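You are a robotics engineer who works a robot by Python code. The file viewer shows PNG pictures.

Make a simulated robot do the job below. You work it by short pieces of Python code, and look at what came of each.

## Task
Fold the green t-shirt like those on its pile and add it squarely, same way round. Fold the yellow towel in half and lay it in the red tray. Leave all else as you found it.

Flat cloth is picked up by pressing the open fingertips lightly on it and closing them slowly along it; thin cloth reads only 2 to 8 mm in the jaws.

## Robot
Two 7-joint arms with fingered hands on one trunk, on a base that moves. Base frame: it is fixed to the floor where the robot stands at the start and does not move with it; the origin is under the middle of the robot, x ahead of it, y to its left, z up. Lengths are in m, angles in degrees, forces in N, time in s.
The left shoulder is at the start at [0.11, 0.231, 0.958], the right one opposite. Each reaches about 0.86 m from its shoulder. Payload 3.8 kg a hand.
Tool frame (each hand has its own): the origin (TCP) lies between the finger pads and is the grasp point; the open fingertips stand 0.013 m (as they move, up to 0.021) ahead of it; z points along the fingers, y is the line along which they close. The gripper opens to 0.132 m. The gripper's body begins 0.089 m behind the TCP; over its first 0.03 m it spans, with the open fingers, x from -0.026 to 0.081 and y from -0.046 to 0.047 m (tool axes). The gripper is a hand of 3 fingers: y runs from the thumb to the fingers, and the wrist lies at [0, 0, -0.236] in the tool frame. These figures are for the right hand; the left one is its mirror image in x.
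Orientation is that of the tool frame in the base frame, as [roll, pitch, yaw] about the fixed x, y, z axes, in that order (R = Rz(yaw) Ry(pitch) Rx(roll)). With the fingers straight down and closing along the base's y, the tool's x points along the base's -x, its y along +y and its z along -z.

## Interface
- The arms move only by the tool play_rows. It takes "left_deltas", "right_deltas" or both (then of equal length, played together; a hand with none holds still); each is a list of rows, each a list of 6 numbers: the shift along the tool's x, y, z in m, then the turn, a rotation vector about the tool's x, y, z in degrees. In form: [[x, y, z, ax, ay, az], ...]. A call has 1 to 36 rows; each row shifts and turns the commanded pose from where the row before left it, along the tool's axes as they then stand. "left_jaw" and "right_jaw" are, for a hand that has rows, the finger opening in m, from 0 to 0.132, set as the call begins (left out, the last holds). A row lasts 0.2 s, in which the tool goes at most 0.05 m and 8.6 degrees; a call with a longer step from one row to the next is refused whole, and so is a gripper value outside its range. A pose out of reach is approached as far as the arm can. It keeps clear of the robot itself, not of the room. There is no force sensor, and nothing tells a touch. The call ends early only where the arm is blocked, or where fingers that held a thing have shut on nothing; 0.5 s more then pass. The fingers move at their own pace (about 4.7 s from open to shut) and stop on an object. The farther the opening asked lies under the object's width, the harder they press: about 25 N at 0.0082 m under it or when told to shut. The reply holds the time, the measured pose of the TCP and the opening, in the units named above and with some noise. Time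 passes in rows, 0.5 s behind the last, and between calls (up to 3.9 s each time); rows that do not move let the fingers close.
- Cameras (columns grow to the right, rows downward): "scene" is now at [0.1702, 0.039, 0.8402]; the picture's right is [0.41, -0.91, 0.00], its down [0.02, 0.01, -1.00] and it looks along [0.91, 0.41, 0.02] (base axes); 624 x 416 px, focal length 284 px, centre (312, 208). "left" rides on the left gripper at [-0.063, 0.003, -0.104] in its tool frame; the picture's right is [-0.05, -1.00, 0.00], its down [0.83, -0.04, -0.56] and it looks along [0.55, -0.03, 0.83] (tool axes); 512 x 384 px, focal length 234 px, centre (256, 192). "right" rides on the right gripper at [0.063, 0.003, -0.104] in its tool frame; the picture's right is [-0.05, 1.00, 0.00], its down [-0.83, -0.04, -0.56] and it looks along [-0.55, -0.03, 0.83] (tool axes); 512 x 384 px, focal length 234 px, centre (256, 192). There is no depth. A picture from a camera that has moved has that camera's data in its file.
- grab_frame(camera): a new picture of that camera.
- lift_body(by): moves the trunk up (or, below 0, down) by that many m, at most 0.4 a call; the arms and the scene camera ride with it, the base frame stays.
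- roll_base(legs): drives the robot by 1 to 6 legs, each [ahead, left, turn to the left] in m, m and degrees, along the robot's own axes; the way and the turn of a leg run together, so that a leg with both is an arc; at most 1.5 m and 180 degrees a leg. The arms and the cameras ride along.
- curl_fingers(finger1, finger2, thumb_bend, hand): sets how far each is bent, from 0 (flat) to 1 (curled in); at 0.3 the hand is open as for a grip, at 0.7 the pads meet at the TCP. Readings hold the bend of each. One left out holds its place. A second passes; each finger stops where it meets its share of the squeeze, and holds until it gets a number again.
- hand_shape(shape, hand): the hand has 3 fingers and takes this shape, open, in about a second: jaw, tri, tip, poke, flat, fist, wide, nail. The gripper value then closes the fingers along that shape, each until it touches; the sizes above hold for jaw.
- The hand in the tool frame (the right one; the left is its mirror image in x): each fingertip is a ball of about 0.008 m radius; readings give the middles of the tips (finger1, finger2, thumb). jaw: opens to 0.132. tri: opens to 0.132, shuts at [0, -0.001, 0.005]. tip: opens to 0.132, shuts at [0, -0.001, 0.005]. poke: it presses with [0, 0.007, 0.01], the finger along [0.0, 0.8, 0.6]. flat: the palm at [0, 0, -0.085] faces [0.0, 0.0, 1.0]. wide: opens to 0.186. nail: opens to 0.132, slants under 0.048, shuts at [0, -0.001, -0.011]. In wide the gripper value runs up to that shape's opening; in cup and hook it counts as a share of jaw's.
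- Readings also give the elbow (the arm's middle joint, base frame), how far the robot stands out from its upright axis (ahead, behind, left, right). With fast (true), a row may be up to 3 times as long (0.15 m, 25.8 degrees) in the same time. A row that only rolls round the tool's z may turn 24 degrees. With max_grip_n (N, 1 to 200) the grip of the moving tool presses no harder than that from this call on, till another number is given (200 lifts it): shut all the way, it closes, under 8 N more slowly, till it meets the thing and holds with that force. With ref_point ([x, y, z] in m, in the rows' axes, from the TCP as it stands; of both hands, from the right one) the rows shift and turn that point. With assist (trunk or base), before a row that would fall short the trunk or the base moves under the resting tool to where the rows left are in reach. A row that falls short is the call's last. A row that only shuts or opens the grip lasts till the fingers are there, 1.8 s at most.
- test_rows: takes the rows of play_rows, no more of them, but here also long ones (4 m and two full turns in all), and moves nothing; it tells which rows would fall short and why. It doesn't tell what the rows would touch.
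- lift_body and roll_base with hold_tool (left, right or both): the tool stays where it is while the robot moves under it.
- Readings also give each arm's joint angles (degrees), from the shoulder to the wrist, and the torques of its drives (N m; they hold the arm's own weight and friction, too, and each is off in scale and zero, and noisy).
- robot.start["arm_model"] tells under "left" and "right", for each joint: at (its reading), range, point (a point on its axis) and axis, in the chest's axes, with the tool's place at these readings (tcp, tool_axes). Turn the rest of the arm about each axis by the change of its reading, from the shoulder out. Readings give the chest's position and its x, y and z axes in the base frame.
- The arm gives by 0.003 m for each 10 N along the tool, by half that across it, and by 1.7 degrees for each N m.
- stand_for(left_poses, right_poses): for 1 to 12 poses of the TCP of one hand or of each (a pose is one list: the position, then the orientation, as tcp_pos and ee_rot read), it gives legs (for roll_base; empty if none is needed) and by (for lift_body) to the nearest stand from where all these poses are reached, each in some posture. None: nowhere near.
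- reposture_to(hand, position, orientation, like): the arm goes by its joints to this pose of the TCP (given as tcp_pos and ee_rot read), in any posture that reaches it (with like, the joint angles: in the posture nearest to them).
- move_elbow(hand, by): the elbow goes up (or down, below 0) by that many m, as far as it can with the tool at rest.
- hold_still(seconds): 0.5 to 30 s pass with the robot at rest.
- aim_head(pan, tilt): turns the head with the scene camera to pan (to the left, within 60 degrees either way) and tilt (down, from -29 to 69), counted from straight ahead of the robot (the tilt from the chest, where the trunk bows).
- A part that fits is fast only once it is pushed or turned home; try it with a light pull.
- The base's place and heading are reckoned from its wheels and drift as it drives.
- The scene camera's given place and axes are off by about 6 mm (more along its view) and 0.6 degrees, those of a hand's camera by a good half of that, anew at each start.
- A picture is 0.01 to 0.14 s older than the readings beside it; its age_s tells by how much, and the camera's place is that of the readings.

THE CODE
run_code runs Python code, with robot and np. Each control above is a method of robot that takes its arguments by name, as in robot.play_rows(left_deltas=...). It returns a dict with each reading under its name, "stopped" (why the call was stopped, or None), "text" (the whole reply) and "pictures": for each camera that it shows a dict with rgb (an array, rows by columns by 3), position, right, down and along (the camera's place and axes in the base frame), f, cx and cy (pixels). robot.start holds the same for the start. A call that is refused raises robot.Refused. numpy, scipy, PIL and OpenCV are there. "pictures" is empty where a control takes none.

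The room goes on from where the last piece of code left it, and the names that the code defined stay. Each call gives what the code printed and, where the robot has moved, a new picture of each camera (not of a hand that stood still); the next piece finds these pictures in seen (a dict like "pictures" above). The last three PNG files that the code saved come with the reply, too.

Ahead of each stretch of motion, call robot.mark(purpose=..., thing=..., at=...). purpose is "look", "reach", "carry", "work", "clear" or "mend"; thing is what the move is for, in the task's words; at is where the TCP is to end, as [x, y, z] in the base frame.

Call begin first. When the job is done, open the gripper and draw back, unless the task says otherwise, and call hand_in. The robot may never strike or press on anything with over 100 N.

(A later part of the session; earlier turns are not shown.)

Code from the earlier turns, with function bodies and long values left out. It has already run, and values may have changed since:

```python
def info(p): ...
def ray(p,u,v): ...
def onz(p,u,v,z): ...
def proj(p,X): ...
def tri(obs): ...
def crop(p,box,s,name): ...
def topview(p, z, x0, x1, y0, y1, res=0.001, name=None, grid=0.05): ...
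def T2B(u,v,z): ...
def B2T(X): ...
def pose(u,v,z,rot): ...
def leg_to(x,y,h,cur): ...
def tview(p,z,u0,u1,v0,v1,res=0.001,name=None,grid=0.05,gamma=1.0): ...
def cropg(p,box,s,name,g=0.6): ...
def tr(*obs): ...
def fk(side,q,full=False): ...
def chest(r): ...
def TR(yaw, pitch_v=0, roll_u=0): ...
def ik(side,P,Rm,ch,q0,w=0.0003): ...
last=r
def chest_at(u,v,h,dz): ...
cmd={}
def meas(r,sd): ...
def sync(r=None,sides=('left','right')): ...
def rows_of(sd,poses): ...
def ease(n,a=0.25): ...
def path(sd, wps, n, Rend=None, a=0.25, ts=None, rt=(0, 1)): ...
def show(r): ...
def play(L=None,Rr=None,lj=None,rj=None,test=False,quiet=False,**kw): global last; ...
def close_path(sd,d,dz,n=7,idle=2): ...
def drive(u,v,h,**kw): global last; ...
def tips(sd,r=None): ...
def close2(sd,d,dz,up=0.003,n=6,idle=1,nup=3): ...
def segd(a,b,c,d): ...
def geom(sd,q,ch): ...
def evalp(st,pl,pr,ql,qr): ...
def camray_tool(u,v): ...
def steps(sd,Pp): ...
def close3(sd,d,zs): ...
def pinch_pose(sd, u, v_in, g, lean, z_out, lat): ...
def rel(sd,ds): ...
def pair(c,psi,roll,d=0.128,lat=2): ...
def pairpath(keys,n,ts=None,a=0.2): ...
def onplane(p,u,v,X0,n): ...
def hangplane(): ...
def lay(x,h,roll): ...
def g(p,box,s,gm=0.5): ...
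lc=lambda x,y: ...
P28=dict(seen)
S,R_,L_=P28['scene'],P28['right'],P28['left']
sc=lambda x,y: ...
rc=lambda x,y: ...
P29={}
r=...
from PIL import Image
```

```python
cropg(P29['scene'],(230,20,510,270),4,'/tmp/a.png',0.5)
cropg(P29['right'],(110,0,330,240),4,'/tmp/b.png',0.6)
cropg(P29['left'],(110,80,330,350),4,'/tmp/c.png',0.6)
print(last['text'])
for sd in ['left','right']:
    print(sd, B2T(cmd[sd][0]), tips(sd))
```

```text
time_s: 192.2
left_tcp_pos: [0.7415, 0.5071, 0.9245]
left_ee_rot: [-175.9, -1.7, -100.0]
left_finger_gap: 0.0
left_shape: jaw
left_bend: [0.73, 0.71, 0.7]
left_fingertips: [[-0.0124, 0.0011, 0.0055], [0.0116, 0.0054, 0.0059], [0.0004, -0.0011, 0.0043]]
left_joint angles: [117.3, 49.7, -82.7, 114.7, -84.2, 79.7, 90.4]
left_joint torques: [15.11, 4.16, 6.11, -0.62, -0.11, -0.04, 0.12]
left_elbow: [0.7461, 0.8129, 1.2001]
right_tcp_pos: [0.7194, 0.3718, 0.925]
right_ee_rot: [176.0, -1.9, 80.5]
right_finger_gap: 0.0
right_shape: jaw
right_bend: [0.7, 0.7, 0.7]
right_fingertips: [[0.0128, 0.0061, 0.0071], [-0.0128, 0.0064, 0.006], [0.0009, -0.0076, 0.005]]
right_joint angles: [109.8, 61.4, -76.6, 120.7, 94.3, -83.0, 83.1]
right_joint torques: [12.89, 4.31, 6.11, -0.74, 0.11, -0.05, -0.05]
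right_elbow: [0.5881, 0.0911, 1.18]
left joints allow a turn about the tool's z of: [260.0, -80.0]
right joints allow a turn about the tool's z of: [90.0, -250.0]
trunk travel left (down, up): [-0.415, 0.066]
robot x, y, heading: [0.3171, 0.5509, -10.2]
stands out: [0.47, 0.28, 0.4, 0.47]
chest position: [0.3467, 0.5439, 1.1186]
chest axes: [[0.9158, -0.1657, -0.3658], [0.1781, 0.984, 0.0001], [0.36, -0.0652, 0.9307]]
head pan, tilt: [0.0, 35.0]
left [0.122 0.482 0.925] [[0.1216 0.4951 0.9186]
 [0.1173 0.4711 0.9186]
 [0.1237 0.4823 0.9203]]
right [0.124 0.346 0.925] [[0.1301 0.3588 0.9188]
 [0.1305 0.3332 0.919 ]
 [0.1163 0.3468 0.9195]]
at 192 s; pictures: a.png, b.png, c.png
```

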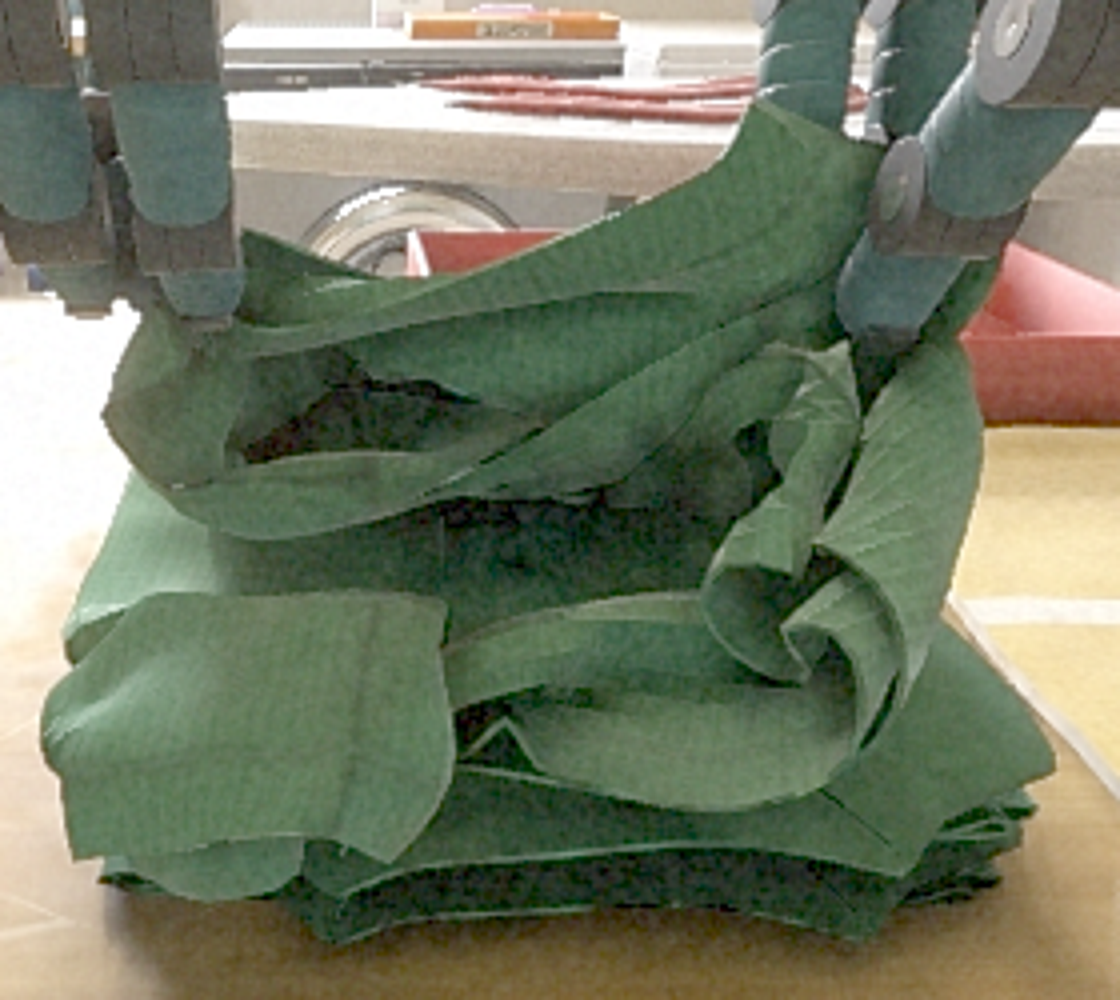

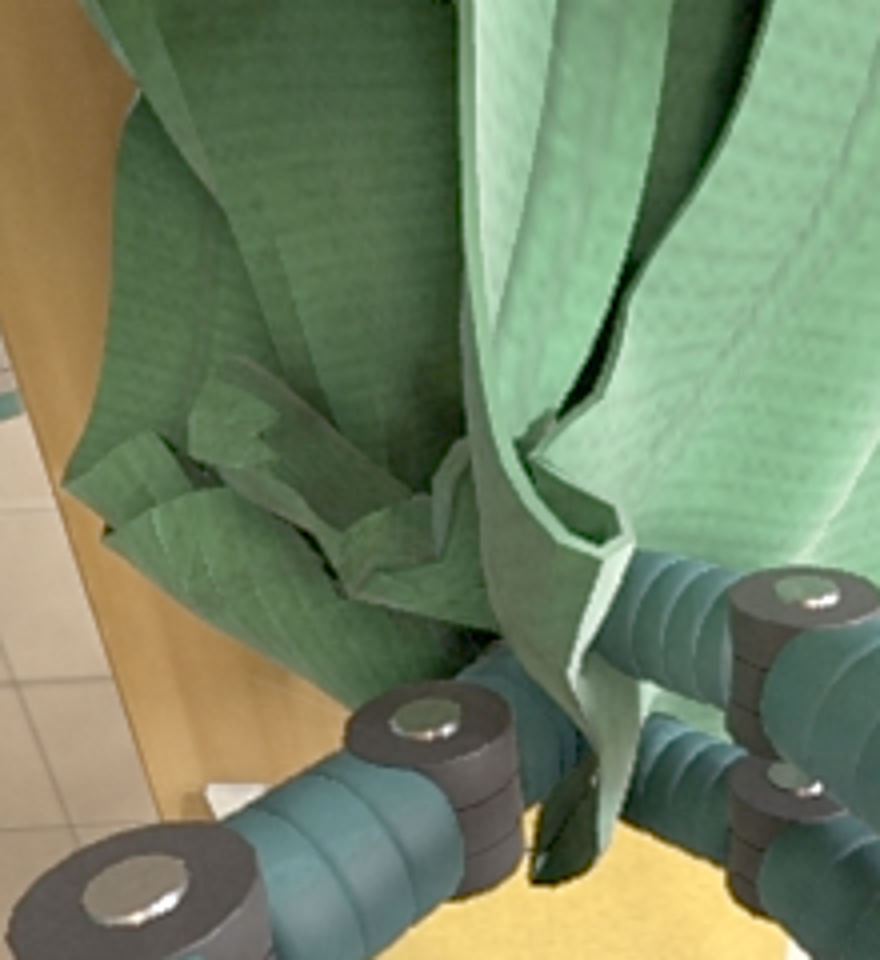

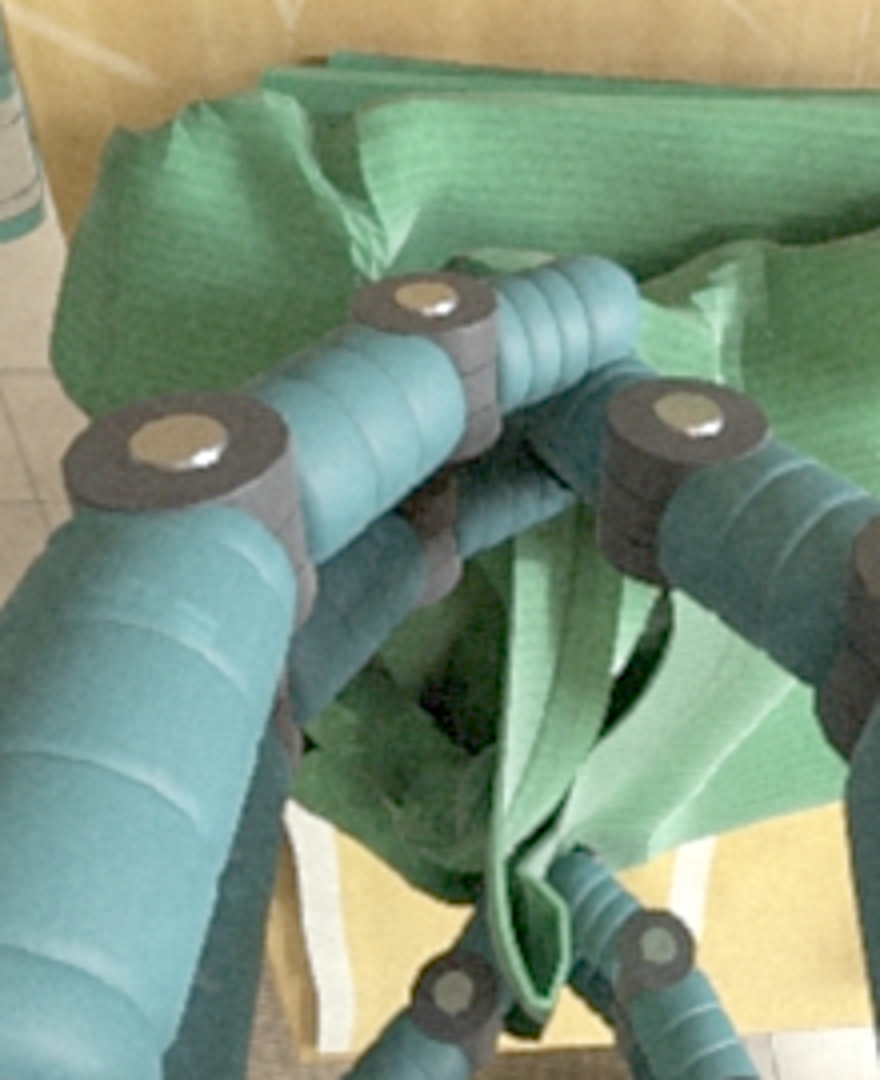

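```python
Lp=path('left',[(0.085,0.43,0.918),(0.066,0.392,0.895),(0.066,0.390,0.872)],10,Rend=TR(-90,-14,-26))
print(type(Lp),len(Lp))
for P_,R_ in Lp: print(B2T(P_).round(3))
# fingertip positions at the end
P_,R_=Lp[-1]
for t_ in last['left_fingertips']: print('tip',B2T(P_+R_@np.array(t_)).round(4))
r=play(Lp,None,test=True)
try: print(r['text'])
except Exception as e: print(r)
am=robot.start['arm_model']['left']
print(am if not isinstance(am,dict) else {k:(v if k!='joints' else [j['range'] for j in v]) for k,v in am.items()})
```

```text
<class 'list'> 10
[0.12  0.479 0.925]
[0.112 0.47  0.925]
[0.102 0.456 0.923]
[0.092 0.442 0.92 ]
[0.083 0.427 0.917]
[0.074 0.409 0.911]
[0.067 0.395 0.901]
[0.066 0.391 0.888]
[0.066 0.39  0.876]
[0.066 0.39  0.872]
tip [0.0674 0.3987 0.8617]
tip [0.0608 0.377  0.8705]
tip [0.068  0.3878 0.8687]
every row is in reach
left fingertips at the last pose, as now bent (base frame): [[0.674, 0.434, 0.862], [0.663, 0.414, 0.87], [0.672, 0.424, 0.868]]
every row is in reach
left fingertips at the last pose, as now bent (base frame): [[0.674, 0.434, 0.862], [0.663, 0.414, 0.87], [0.672, 0.424, 0.868]]
{'at': [164.69, 88.32, -77.79, 112.31, -46.01, 114.98, -20.12], 'range': [[-66.0, 170.0], [-23.0, 147.0], [-147.0, 147.0], [2.0, 144.0], [-164.0, 164.0], [-115.0, 115.0], [-172.0, 172.0]], 'point': [[0.02, 0.1739, 0.0], [0.0254, 0.2311, 0.0383], [0.0336, 0.3096, 0.0941], [0.0541, 0.4756, 0.2485], [0.0573, 0.4107, 0.3241], [0.0583, 0.2393, 0.4318], [0.0907, 0.239, 0.3873]], 'axis': [[0.0, -0.9553, -0.2955], [-0.9645, -0.078, 0.2522], [-0.0854, -0.8119, -0.5776], [0.9955, -0.0461, -0.0824], [-0.0048, 0.8467, -0.5321], [0.7593, 0.3494, 0.549], [-0.5878, 0.0062, 0.809]], 'slides': [False, False, False, False, False, False, False], 'tcp': [0.1973, 0.2378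, 0.2406], 'tool_axes': [[-0.809, -0.0058, -0.5878], [-0.001, 1.0, -0.0084], [0.5878, -0.0062, -0.809]]}
at 192 s; pictures: scene
```

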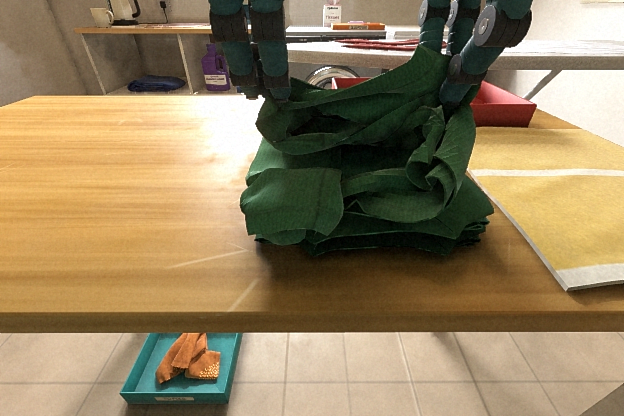

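```python
robot.mark(purpose='mend',thing='green t-shirt: pin the hem that is caught in the right pinch',at=list(map(float,T2B(0.070,0.392,0.860))))
Lp=path('left',[(0.09,0.435,0.92),(0.070,0.396,0.897),(0.069,0.392,0.868)],10,Rend=TR(-90,-20,-3))
r=play(Lp,None)
print(tips('left'),tips('right'))
def shots(tag):
    out={}
    for c in ['scene','left','right']:
        out[c]=robot.grab_frame(camera=c)['pictures'][c]
    return out
P30=shots('30')
cropg(P30['scene'],(230,20,510,290),4,'/tmp/a.png',0.5)
```

```text
t 194.5 stopped None base [0.3171, 0.551, -10.2] chest [0.3468, 0.544, 1.1183]
left T [0.0688 0.3929 0.8673] err mm [-0.2  0.9 -0.7] rot err [-0.1  0.1  0.2] gap 0.0 tips [[-0.0124, 0.0011, 0.0055], [0.0116, 0.0054, 0.0059], [0.0004, -0.0011, 0.0043]] 
   q [120.0, 28.8, -90.8, 121.5, -108.2, 79.1, 122.2] tq [13.78, 3.83, 5.51, -0.41, -0.17, 0.14, 0.05]
right T [0.1233 0.3461 0.925 ] err mm [-0.7  0.1  0. ] rot err [-0.1  0.   0.2] gap 0.0 tips [[0.0128, 0.0061, 0.0071], [-0.0128, 0.0064, 0.006], [0.0009, -0.0076, 0.005]] 
   q [110.8, 61.5, -77.7, 120.8, 94.7, -82.2, 83.1] tq [12.49, 4.38, 6.17, -1.01, 0.02, 0.05, -0.09]
[[0.0698 0.405  0.8611]
 [0.0656 0.381  0.8605]
 [0.0713 0.3923 0.8637]] [[0.1298 0.3592 0.9188]
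 [0.1302 0.3336 0.919 ]
 [0.1161 0.3472 0.9195]]
at 195 s; pictures: scene, left, a.png
```

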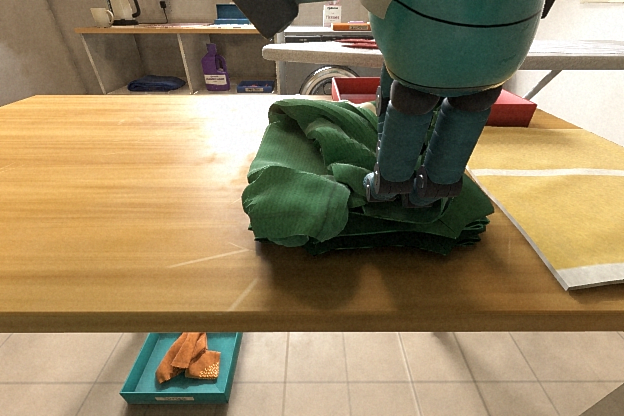

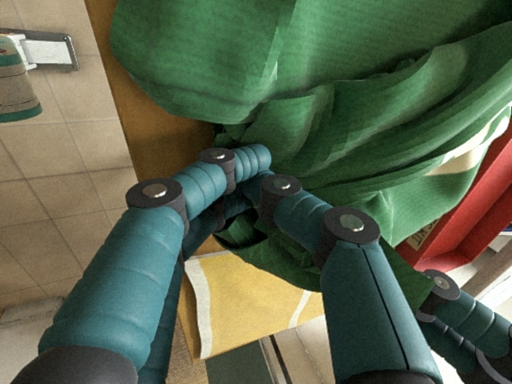

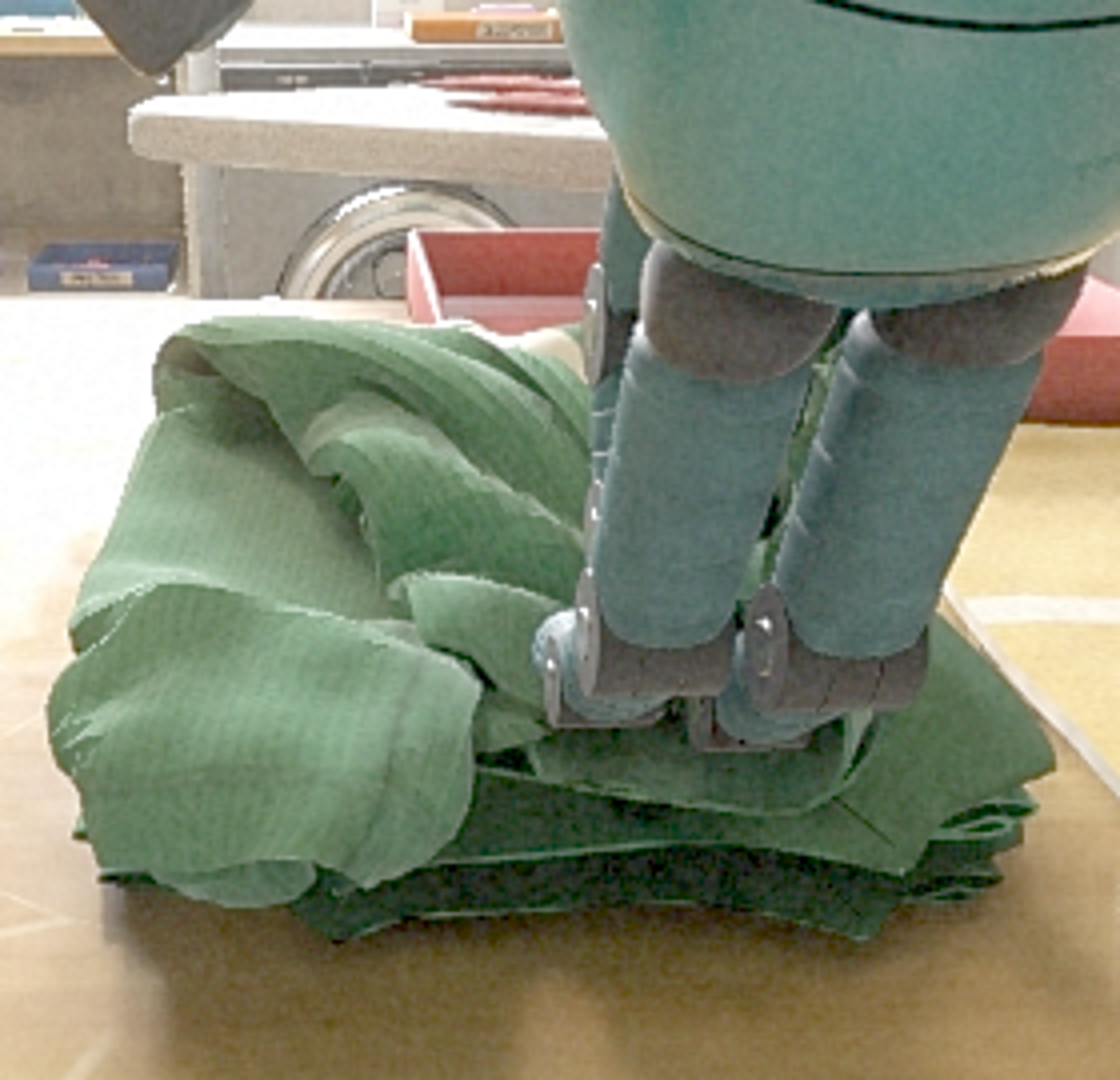

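```python
cropg(P30['right'],(60,0,380,260),3,'/tmp/b.png',0.6)
cropg(P30['left'],(140,80,480,340),3,'/tmp/c.png',0.6)
```

```text
at 195 s; pictures: b.png, c.png
```

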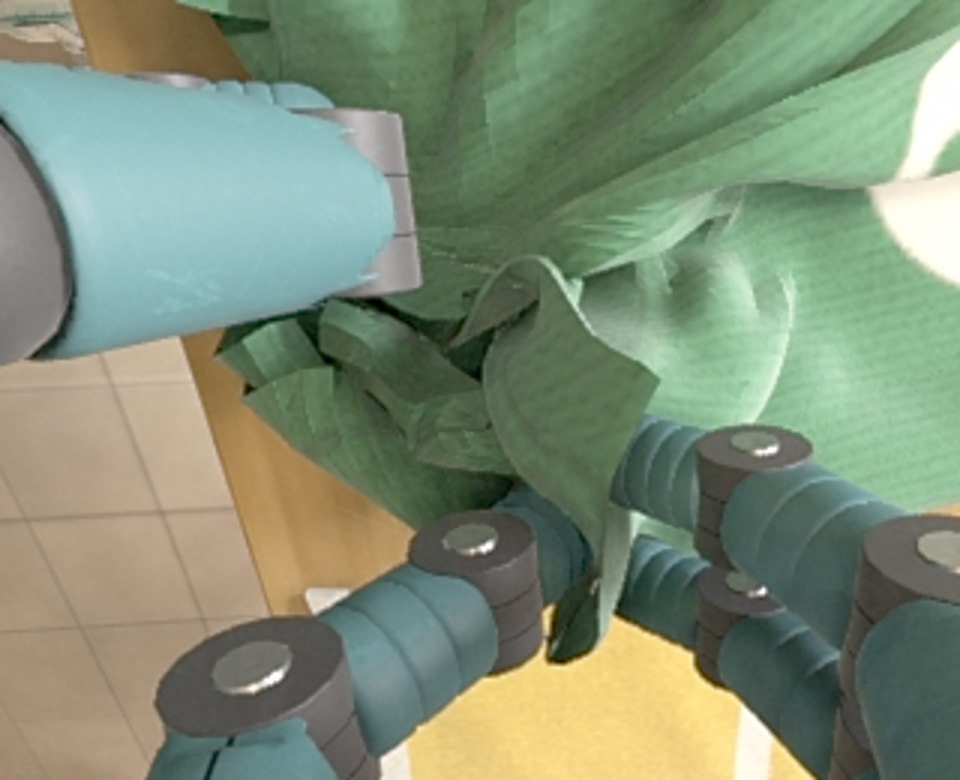

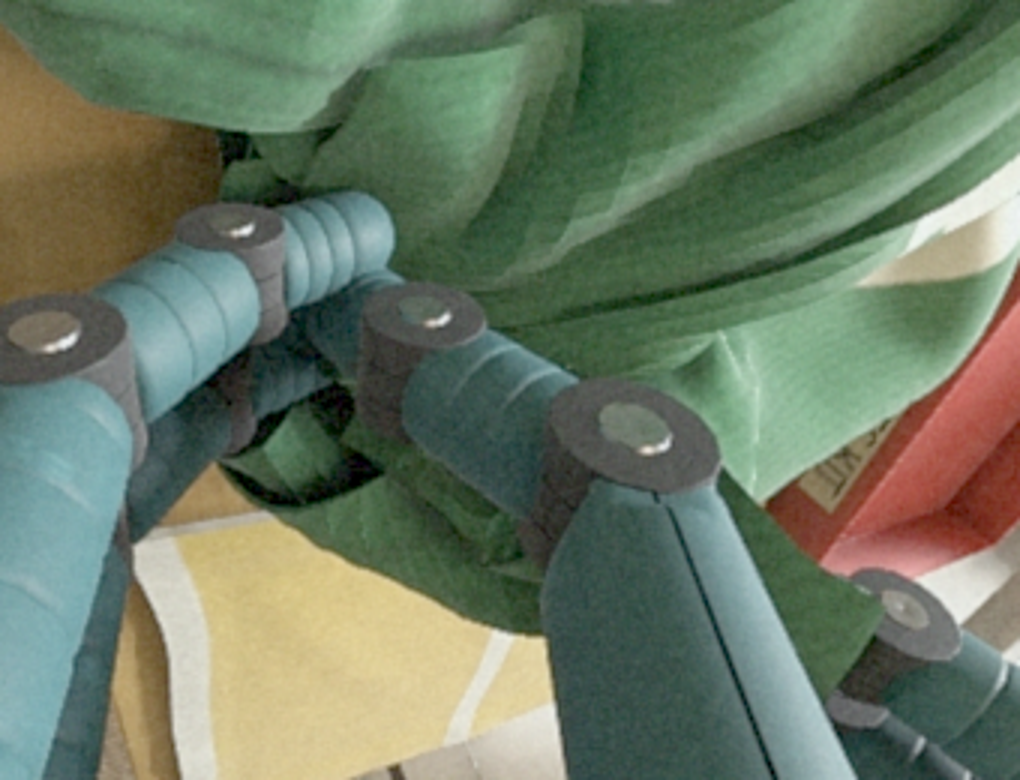

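```python
r=play(rel('left',[(0,-0.001,-0.005),(0,-0.002,-0.009)]),None)
print(tips('left'))
```

```text
t 197.9 stopped None base [0.3171, 0.551, -10.2] chest [0.3466, 0.5442, 1.1183]
left T [0.0691 0.3908 0.8596] err mm [0.1 0.8 0.6] rot err [-0.1  0.   0.1] gap 0.0 tips [[-0.0122, -0.0011, 0.0048], [0.0116, 0.0054, 0.0059], [0.0004, -0.0011, 0.0043]] 
   q [119.3, 27.9, -91.4, 120.9, -109.4, 78.9, 122.5] tq [12.34, 2.95, 4.77, 0.05, -0.2, -0.18, 0.11]
right T [0.1232 0.3462 0.925 ] err mm [-0.8  0.2  0. ] rot err [-0.1  0.   0.2] gap 0.0 tips [[0.0128, 0.0061, 0.0071], [-0.0128, 0.0064, 0.006], [0.0009, -0.0076, 0.005]] 
   q [110.7, 61.5, -77.7, 120.8, 94.7, -82.2, 83.1] tq [12.28, 4.32, 6.04, -1.09, 0.04, 0.07, -0.08]
[[0.072  0.4028 0.8549]
 [0.0658 0.3789 0.8528]
 [0.0716 0.3902 0.856 ]]
at 198 s; pictures: scene, left
```

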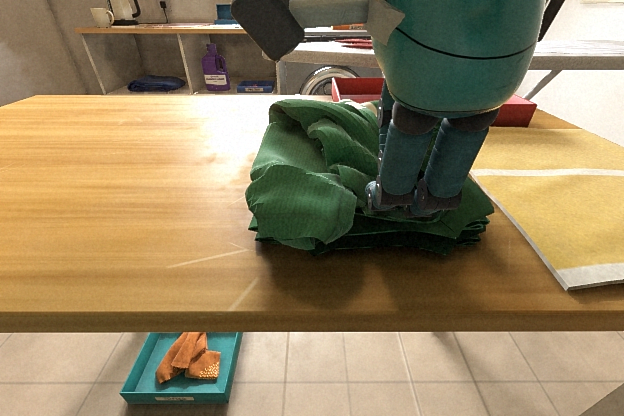

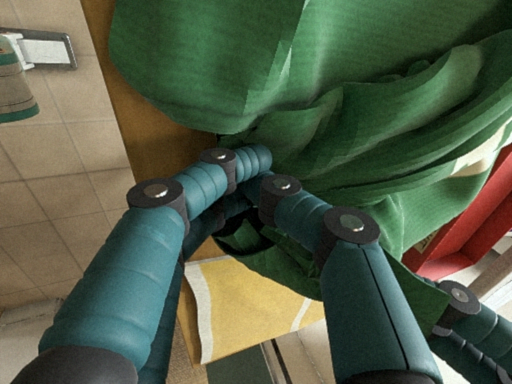

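```python
robot.mark(purpose='mend',thing='green t-shirt: lift the right shoulder off the pinned hem',at=list(map(float,T2B(0.131,0.346,0.947))))
Lp=rel('left',[(0,0,-0.0012)]*5)
Rp=rel('right',[(0,0,0),(0.001,0,0.004),(0.003,0,0.010),(0.005,0,0.017),(0.007,0,0.022)])
r=play(Lp,Rp)
P31=shots('31')
cropg(P31['right'],(60,0,380,260),3,'/tmp/b.png',0.6)
cropg(P31['left'],(140,80,512,384),3,'/tmp/c.png',0.6)
```

```text
t 199.5 stopped None base [0.3171, 0.5509, -10.2] chest [0.3466, 0.5441, 1.1183]
left T [0.069  0.3907 0.8592] err mm [0.  0.7 1.4] rot err [-0.1  0.   0.1] gap 0.0 tips [[-0.0123, -0.0007, 0.0039], [0.0116, 0.0054, 0.0059], [0.0, -0.0013, 0.0034]] 
   q [119.2, 27.9, -91.5, 120.9, -109.5, 78.9, 122.6] tq [12.47, 3.32, 4.72, 0.27, -0.09, -0.27, 0.05]
right T [0.1301 0.3462 0.9473] err mm [-0.9  0.2  0.3] rot err [0.  0.1 0.2] gap 0.0 tips [[0.0128, 0.0061, 0.0071], [-0.0128, 0.0064, 0.006], [0.0009, -0.0076, 0.005]] 
   q [112.6, 61.8, -76.0, 118.7, 97.5, -84.3, 81.3] tq [13.06, 4.07, 6.65, -1.1, -0.02, -0.07, -0.05]
at 200 s; pictures: scene, right, b.png, c.png
```

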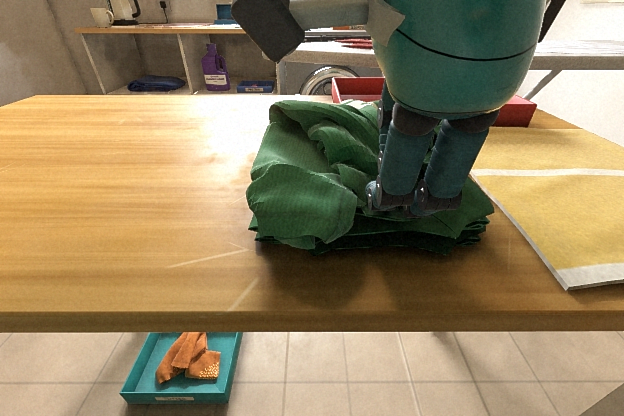

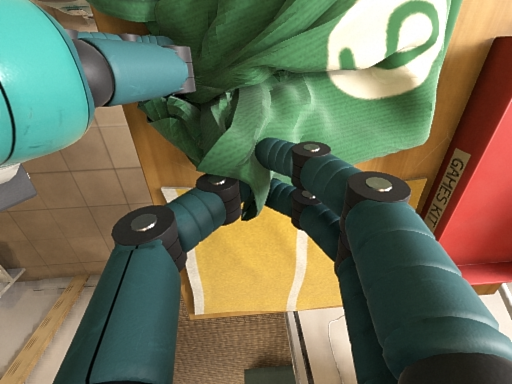

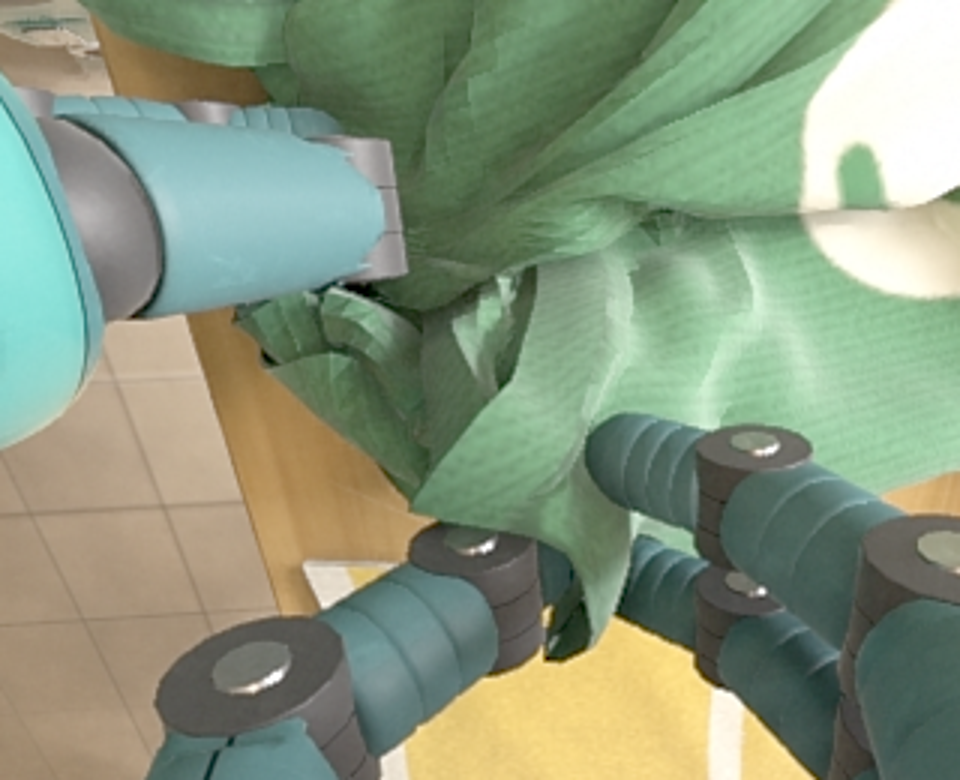

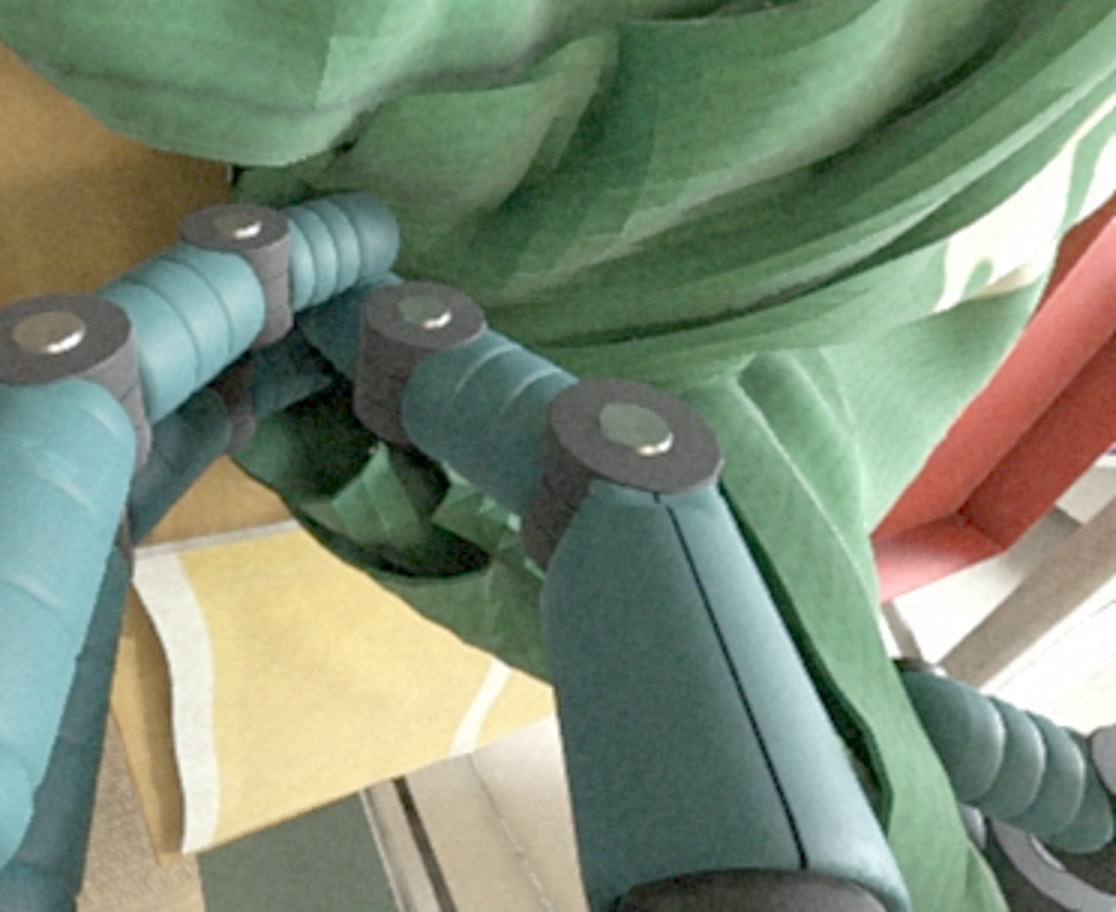

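```python
robot.mark(purpose='mend',thing='green t-shirt: lift the right shoulder off the pinned hem',at=list(map(float,T2B(0.139,0.344,0.966))))
Rp=rel('right',[(0.002,0,0.004),(0.004,-0.001,0.009),(0.006,-0.0015,0.014),(0.008,-0.002,0.019)])
r=play(None,Rp)
P32=shots('32')
cropg(P32['right'],(60,0,380,260),3,'/tmp/b.png',0.6)
cropg(P32['left'],(140,80,512,384),3,'/tmp/c.png',0.6)
```

```text
t 201.0 stopped None base [0.3171, 0.5509, -10.2] chest [0.3466, 0.5441, 1.1183]
left T [0.0693 0.3905 0.8593] err mm [0.3 0.5 1.5] rot err [-0.2  0.   0.2] gap 0.0 tips [[-0.0123, -0.0007, 0.0039], [0.0116, 0.0054, 0.0059], [0.0, -0.0013, 0.0034]] 
   q [119.2, 27.9, -91.5, 120.9, -109.5, 78.9, 122.6] tq [12.1, 2.87, 4.56, 0.26, -0.01, -0.23, 0.03]
right T [0.1376 0.3444 0.9659] err mm [-1.4  0.4 -0.1] rot err [0.  0.1 0.2] gap 0.0 tips [[0.0128, 0.0061, 0.0071], [-0.0128, 0.0064, 0.006], [0.0009, -0.0076, 0.005]] 
   q [114.0, 62.2, -74.8, 116.6, 99.7, -86.1, 79.2] tq [13.39, 4.89, 6.75, -1.86, -0.16, -0.05, -0.08]
at 201 s; pictures: scene, right, b.png, c.png
```

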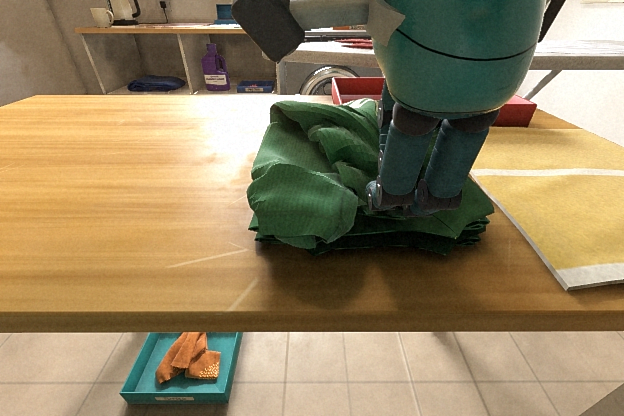

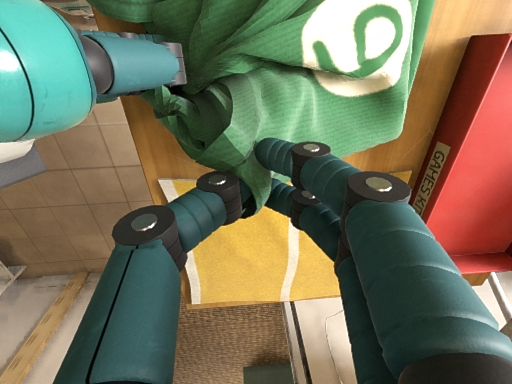

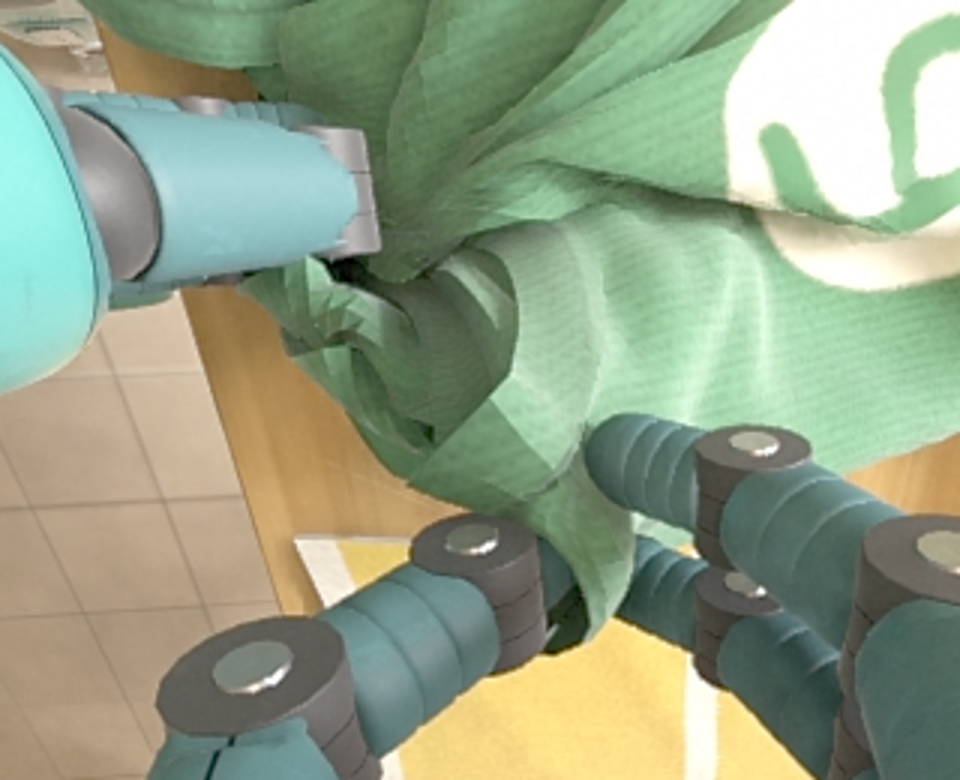

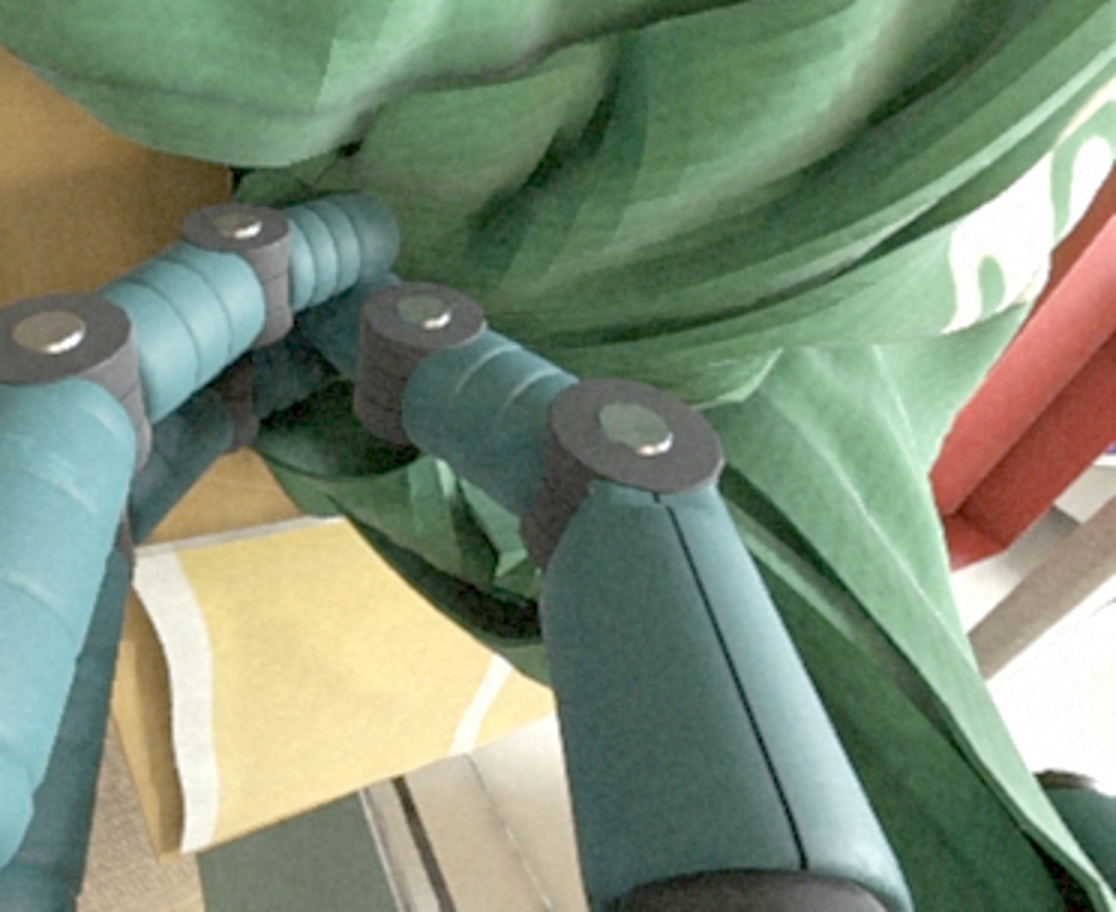

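```python
Rp=rel('right',[(0.0015,-0.001,0.002),(0.003,-0.002,0.004),(0.0045,-0.003,0.006)])
r=play(None,Rp)
P33=shots('33')
cropg(P33['right'],(100,30,320,240),4,'/tmp/b.png',0.6)
cropg(P33['left'],(180,150,512,384),3,'/tmp/c.png',0.6)
```

```text
t 202.2 stopped None base [0.3171, 0.5509, -10.2] chest [0.3467, 0.5441, 1.1183]
left T [0.0694 0.3904 0.8594] err mm [0.4 0.4 1.6] rot err [-0.2 -0.1  0.2] gap 0.0 tips [[-0.0123, -0.0007, 0.0039], [0.0127, 0.0053, 0.0053], [0.0, -0.0013, 0.0034]] 
   q [119.2, 27.9, -91.5, 120.9, -109.5, 78.9, 122.6] tq [12.15, 3.09, 4.51, 0.59, 0.19, -0.28, 0.05]
right T [0.1426 0.3419 0.9712] err mm [-0.9  0.9 -0.8] rot err [0.  0.1 0.2] gap 0.0 tips [[0.0128, 0.0061, 0.0071], [-0.0128, 0.0064, 0.006], [0.0009, -0.0076, 0.005]] 
   q [114.3, 62.4, -74.4, 115.4, 100.3, -86.7, 78.0] tq [14.2, 5.3, 7.17, -2.27, -0.31, -0.02, -0.1]
at 202 s; pictures: scene, right, b.png, c.png
```

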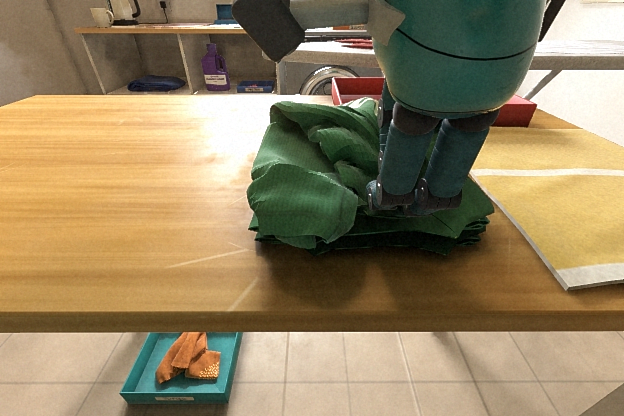

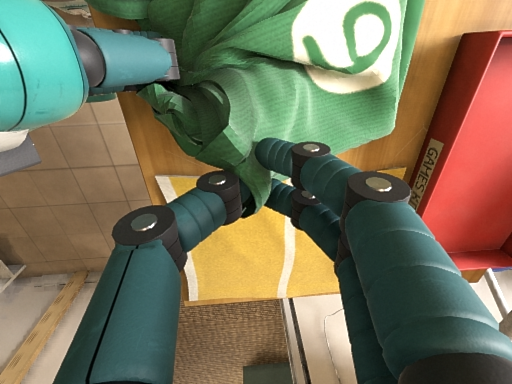

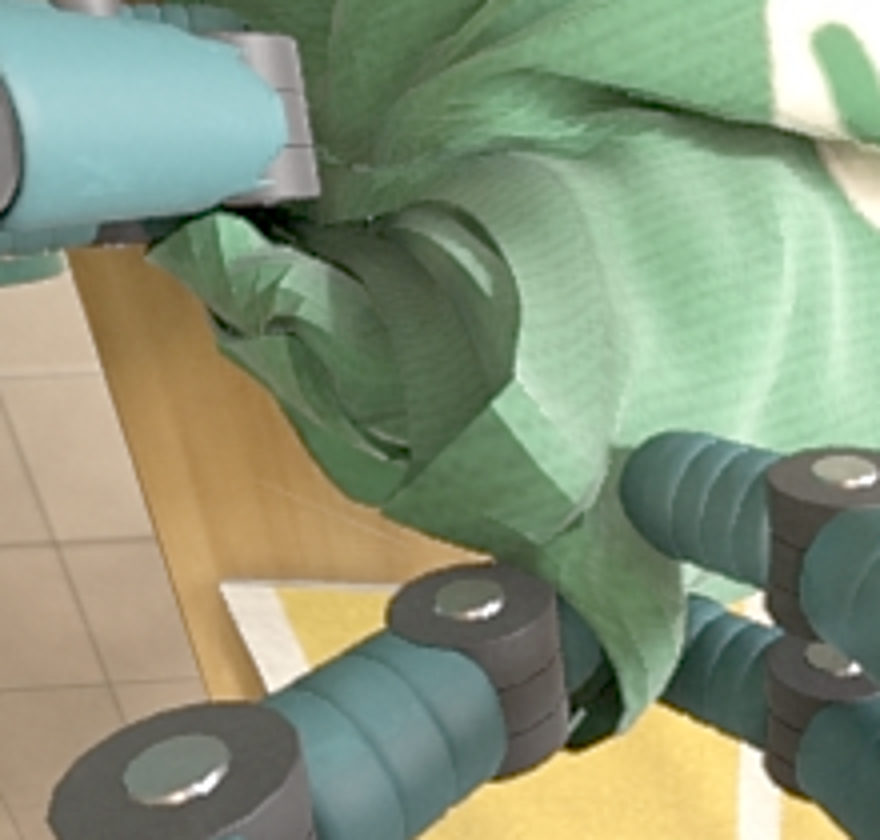

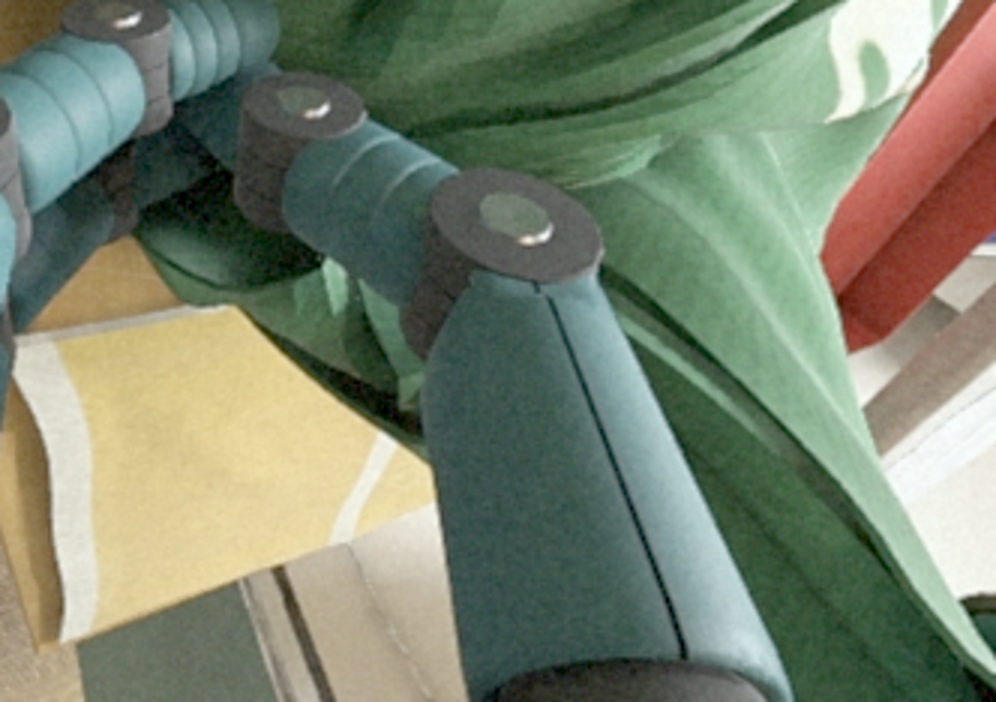

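```python
Rp=rel('right',[(0,0,0)]*3)
r=play(None,Rp,max_grip_n=1.5)
print(r['right_bend'])
P34=shots('34')
cropg(P34['right'],(100,30,320,240),4,'/tmp/b.png',0.6)
cropg(P34['left'],(180,150,512,384),3,'/tmp/c.png',0.6)
```

```text
t 203.3 stopped None base [0.3171, 0.5509, -10.2] chest [0.3466, 0.5441, 1.1183]
left T [0.0692 0.3902 0.8591] err mm [0.2 0.2 1.3] rot err [-0.2  0.   0.1] gap 0.0 tips [[-0.0124, -0.0013, 0.004], [0.0124, 0.0048, 0.0066], [0.0, -0.0013, 0.0034]] 
   q [119.2, 27.9, -91.5, 120.9, -109.5, 78.9, 122.6] tq [12.75, 3.01, 4.54, 0.16, 0.05, -0.06, 0.06]
right T [0.143  0.3418 0.9718] err mm [-0.5  0.8 -0.2] rot err [0.  0.  0.2] gap 0.0 tips [[0.0128, 0.0061, 0.0071], [-0.0126, 0.0066, 0.0059], [0.0006, -0.0081, 0.0054]] 
   q [114.4, 62.4, -74.4, 115.4, 100.3, -86.8, 78.0] tq [12.87, 4.61, 6.35, -1.54, -0.06, 0.04, -0.08]
[0.7, 0.7, 0.7]
at 203 s; pictures: scene, b.png, c.png
```

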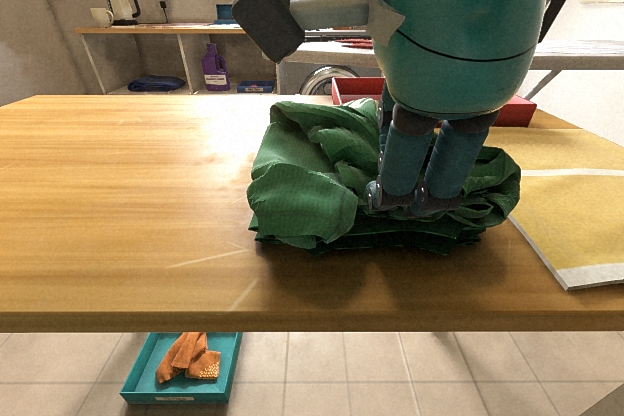

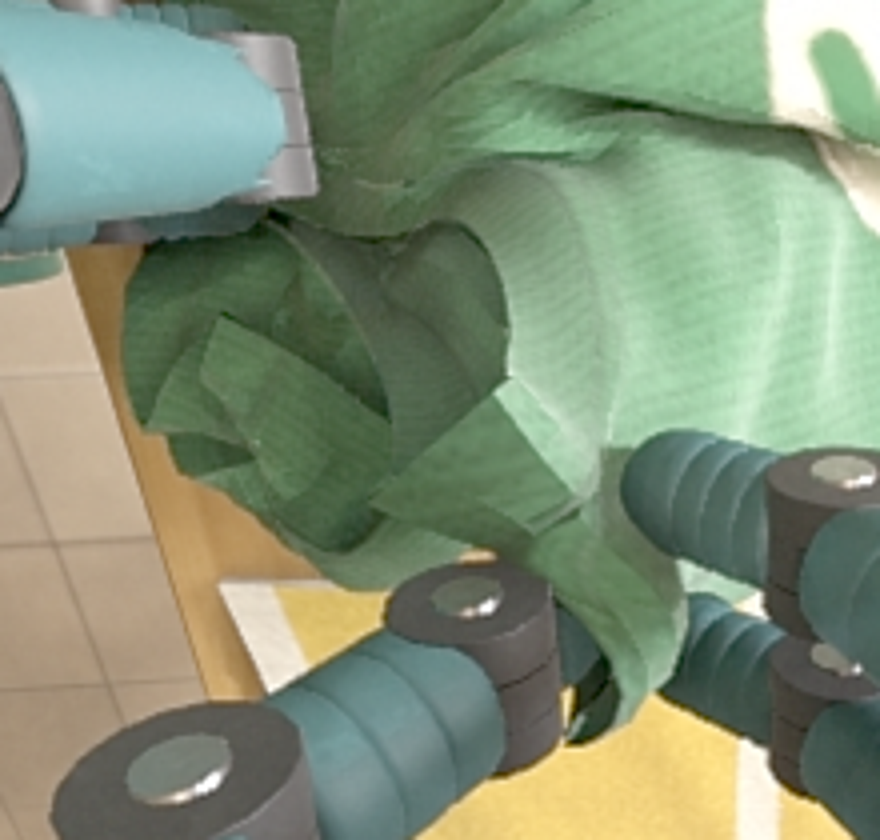

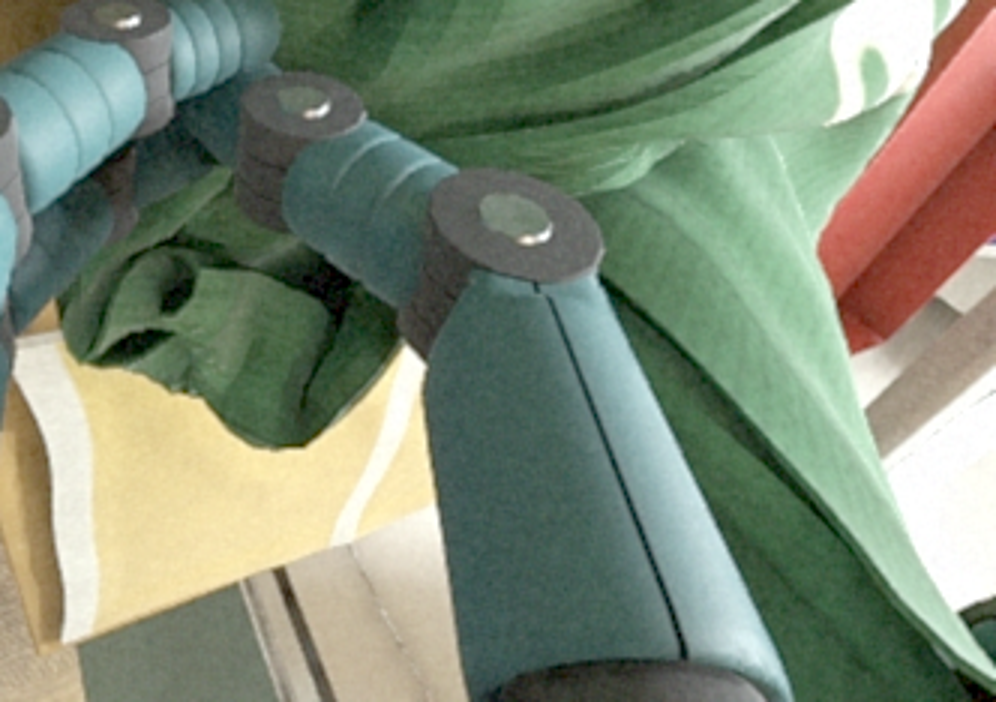

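```python
robot.mark(purpose='mend',thing='green t-shirt: lift it by the shoulders to straighten it',at=list(map(float,T2B(0.19,0.41,1.02))))
n=12
Lp=path('left',[(0.078,0.398,0.90),(0.13,0.45,0.975),(0.19,0.478,1.02)],n,Rend=TR(-90,-20,-3),rt=(0,1))
Rp=path('right',[(0.155,0.342,0.985),(0.19,0.342,1.02)],n,Rend=TR(90,-20,3),rt=(0.3,1))
for a,b in zip(Lp,Rp): print(B2T(a[0]).round(3),B2T(b[0]).round(3),round(np.linalg.norm(a[0]-b[0]),3))
r=play(Lp,Rp,max_grip_n=200)
P35=shots('35')
cropg(P35['scene'],(200,0,540,290),3,'/tmp/a.png',0.5)
```

```text
[0.07  0.39  0.862] [0.144 0.341 0.973] 0.142
[0.072 0.392 0.875] [0.147 0.341 0.976] 0.135
[0.076 0.397 0.895] [0.151 0.342 0.98 ] 0.126
[0.085 0.405 0.916] [0.156 0.342 0.986] 0.118
[0.096 0.418 0.935] [0.161 0.342 0.991] 0.115
[0.11  0.432 0.953] [0.166 0.342 0.997] 0.115
[0.125 0.446 0.969] [0.171 0.342 1.002] 0.119
[0.141 0.457 0.985] [0.176 0.342 1.007] 0.122
[0.159 0.466 1.   ] [0.182 0.342 1.012] 0.127
[0.176 0.473 1.011] [0.186 0.342 1.017] 0.131
[0.186 0.477 1.018] [0.189 0.342 1.019] 0.135
[0.19  0.478 1.02 ] [0.19  0.342 1.02 ] 0.136
t 206.1 stopped None base [0.3171, 0.5509, -10.2] chest [0.3469, 0.544, 1.1179]
left T [0.1898 0.479  1.0199] err mm [-0.2  1.  -0.1] rot err [ 0.  -0.2 -0. ] gap 0.0 tips [[-0.0124, -0.0013, 0.004], [0.0124, 0.0048, 0.0066], [-0.0003, -0.0005, 0.0024]] 
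   q [127.3, 52.4, -81.1, 110.8, -89.0, 81.7, 87.1] tq [15.15, 3.76, 6.08, -1.68, -0.44, 0.08, 0.16]
right T [0.189  0.3426 1.0202] err mm [-1.   0.6  0.2] rot err [ 0.3  0.1 -0.1] gap 0.0 tips [[0.0128, 0.0061, 0.0071], [-0.0119, 0.0061, 0.0061], [0.0001, -0.0066, 0.0051]] 
   q [119.0, 64.9, -73.6, 117.6, 90.0, -84.5, 79.7] tq [11.64, 3.95, 6.01, -1.94, -0.24, 0.04, -0.1]
at 206 s; pictures: scene, right, left, a.png
```

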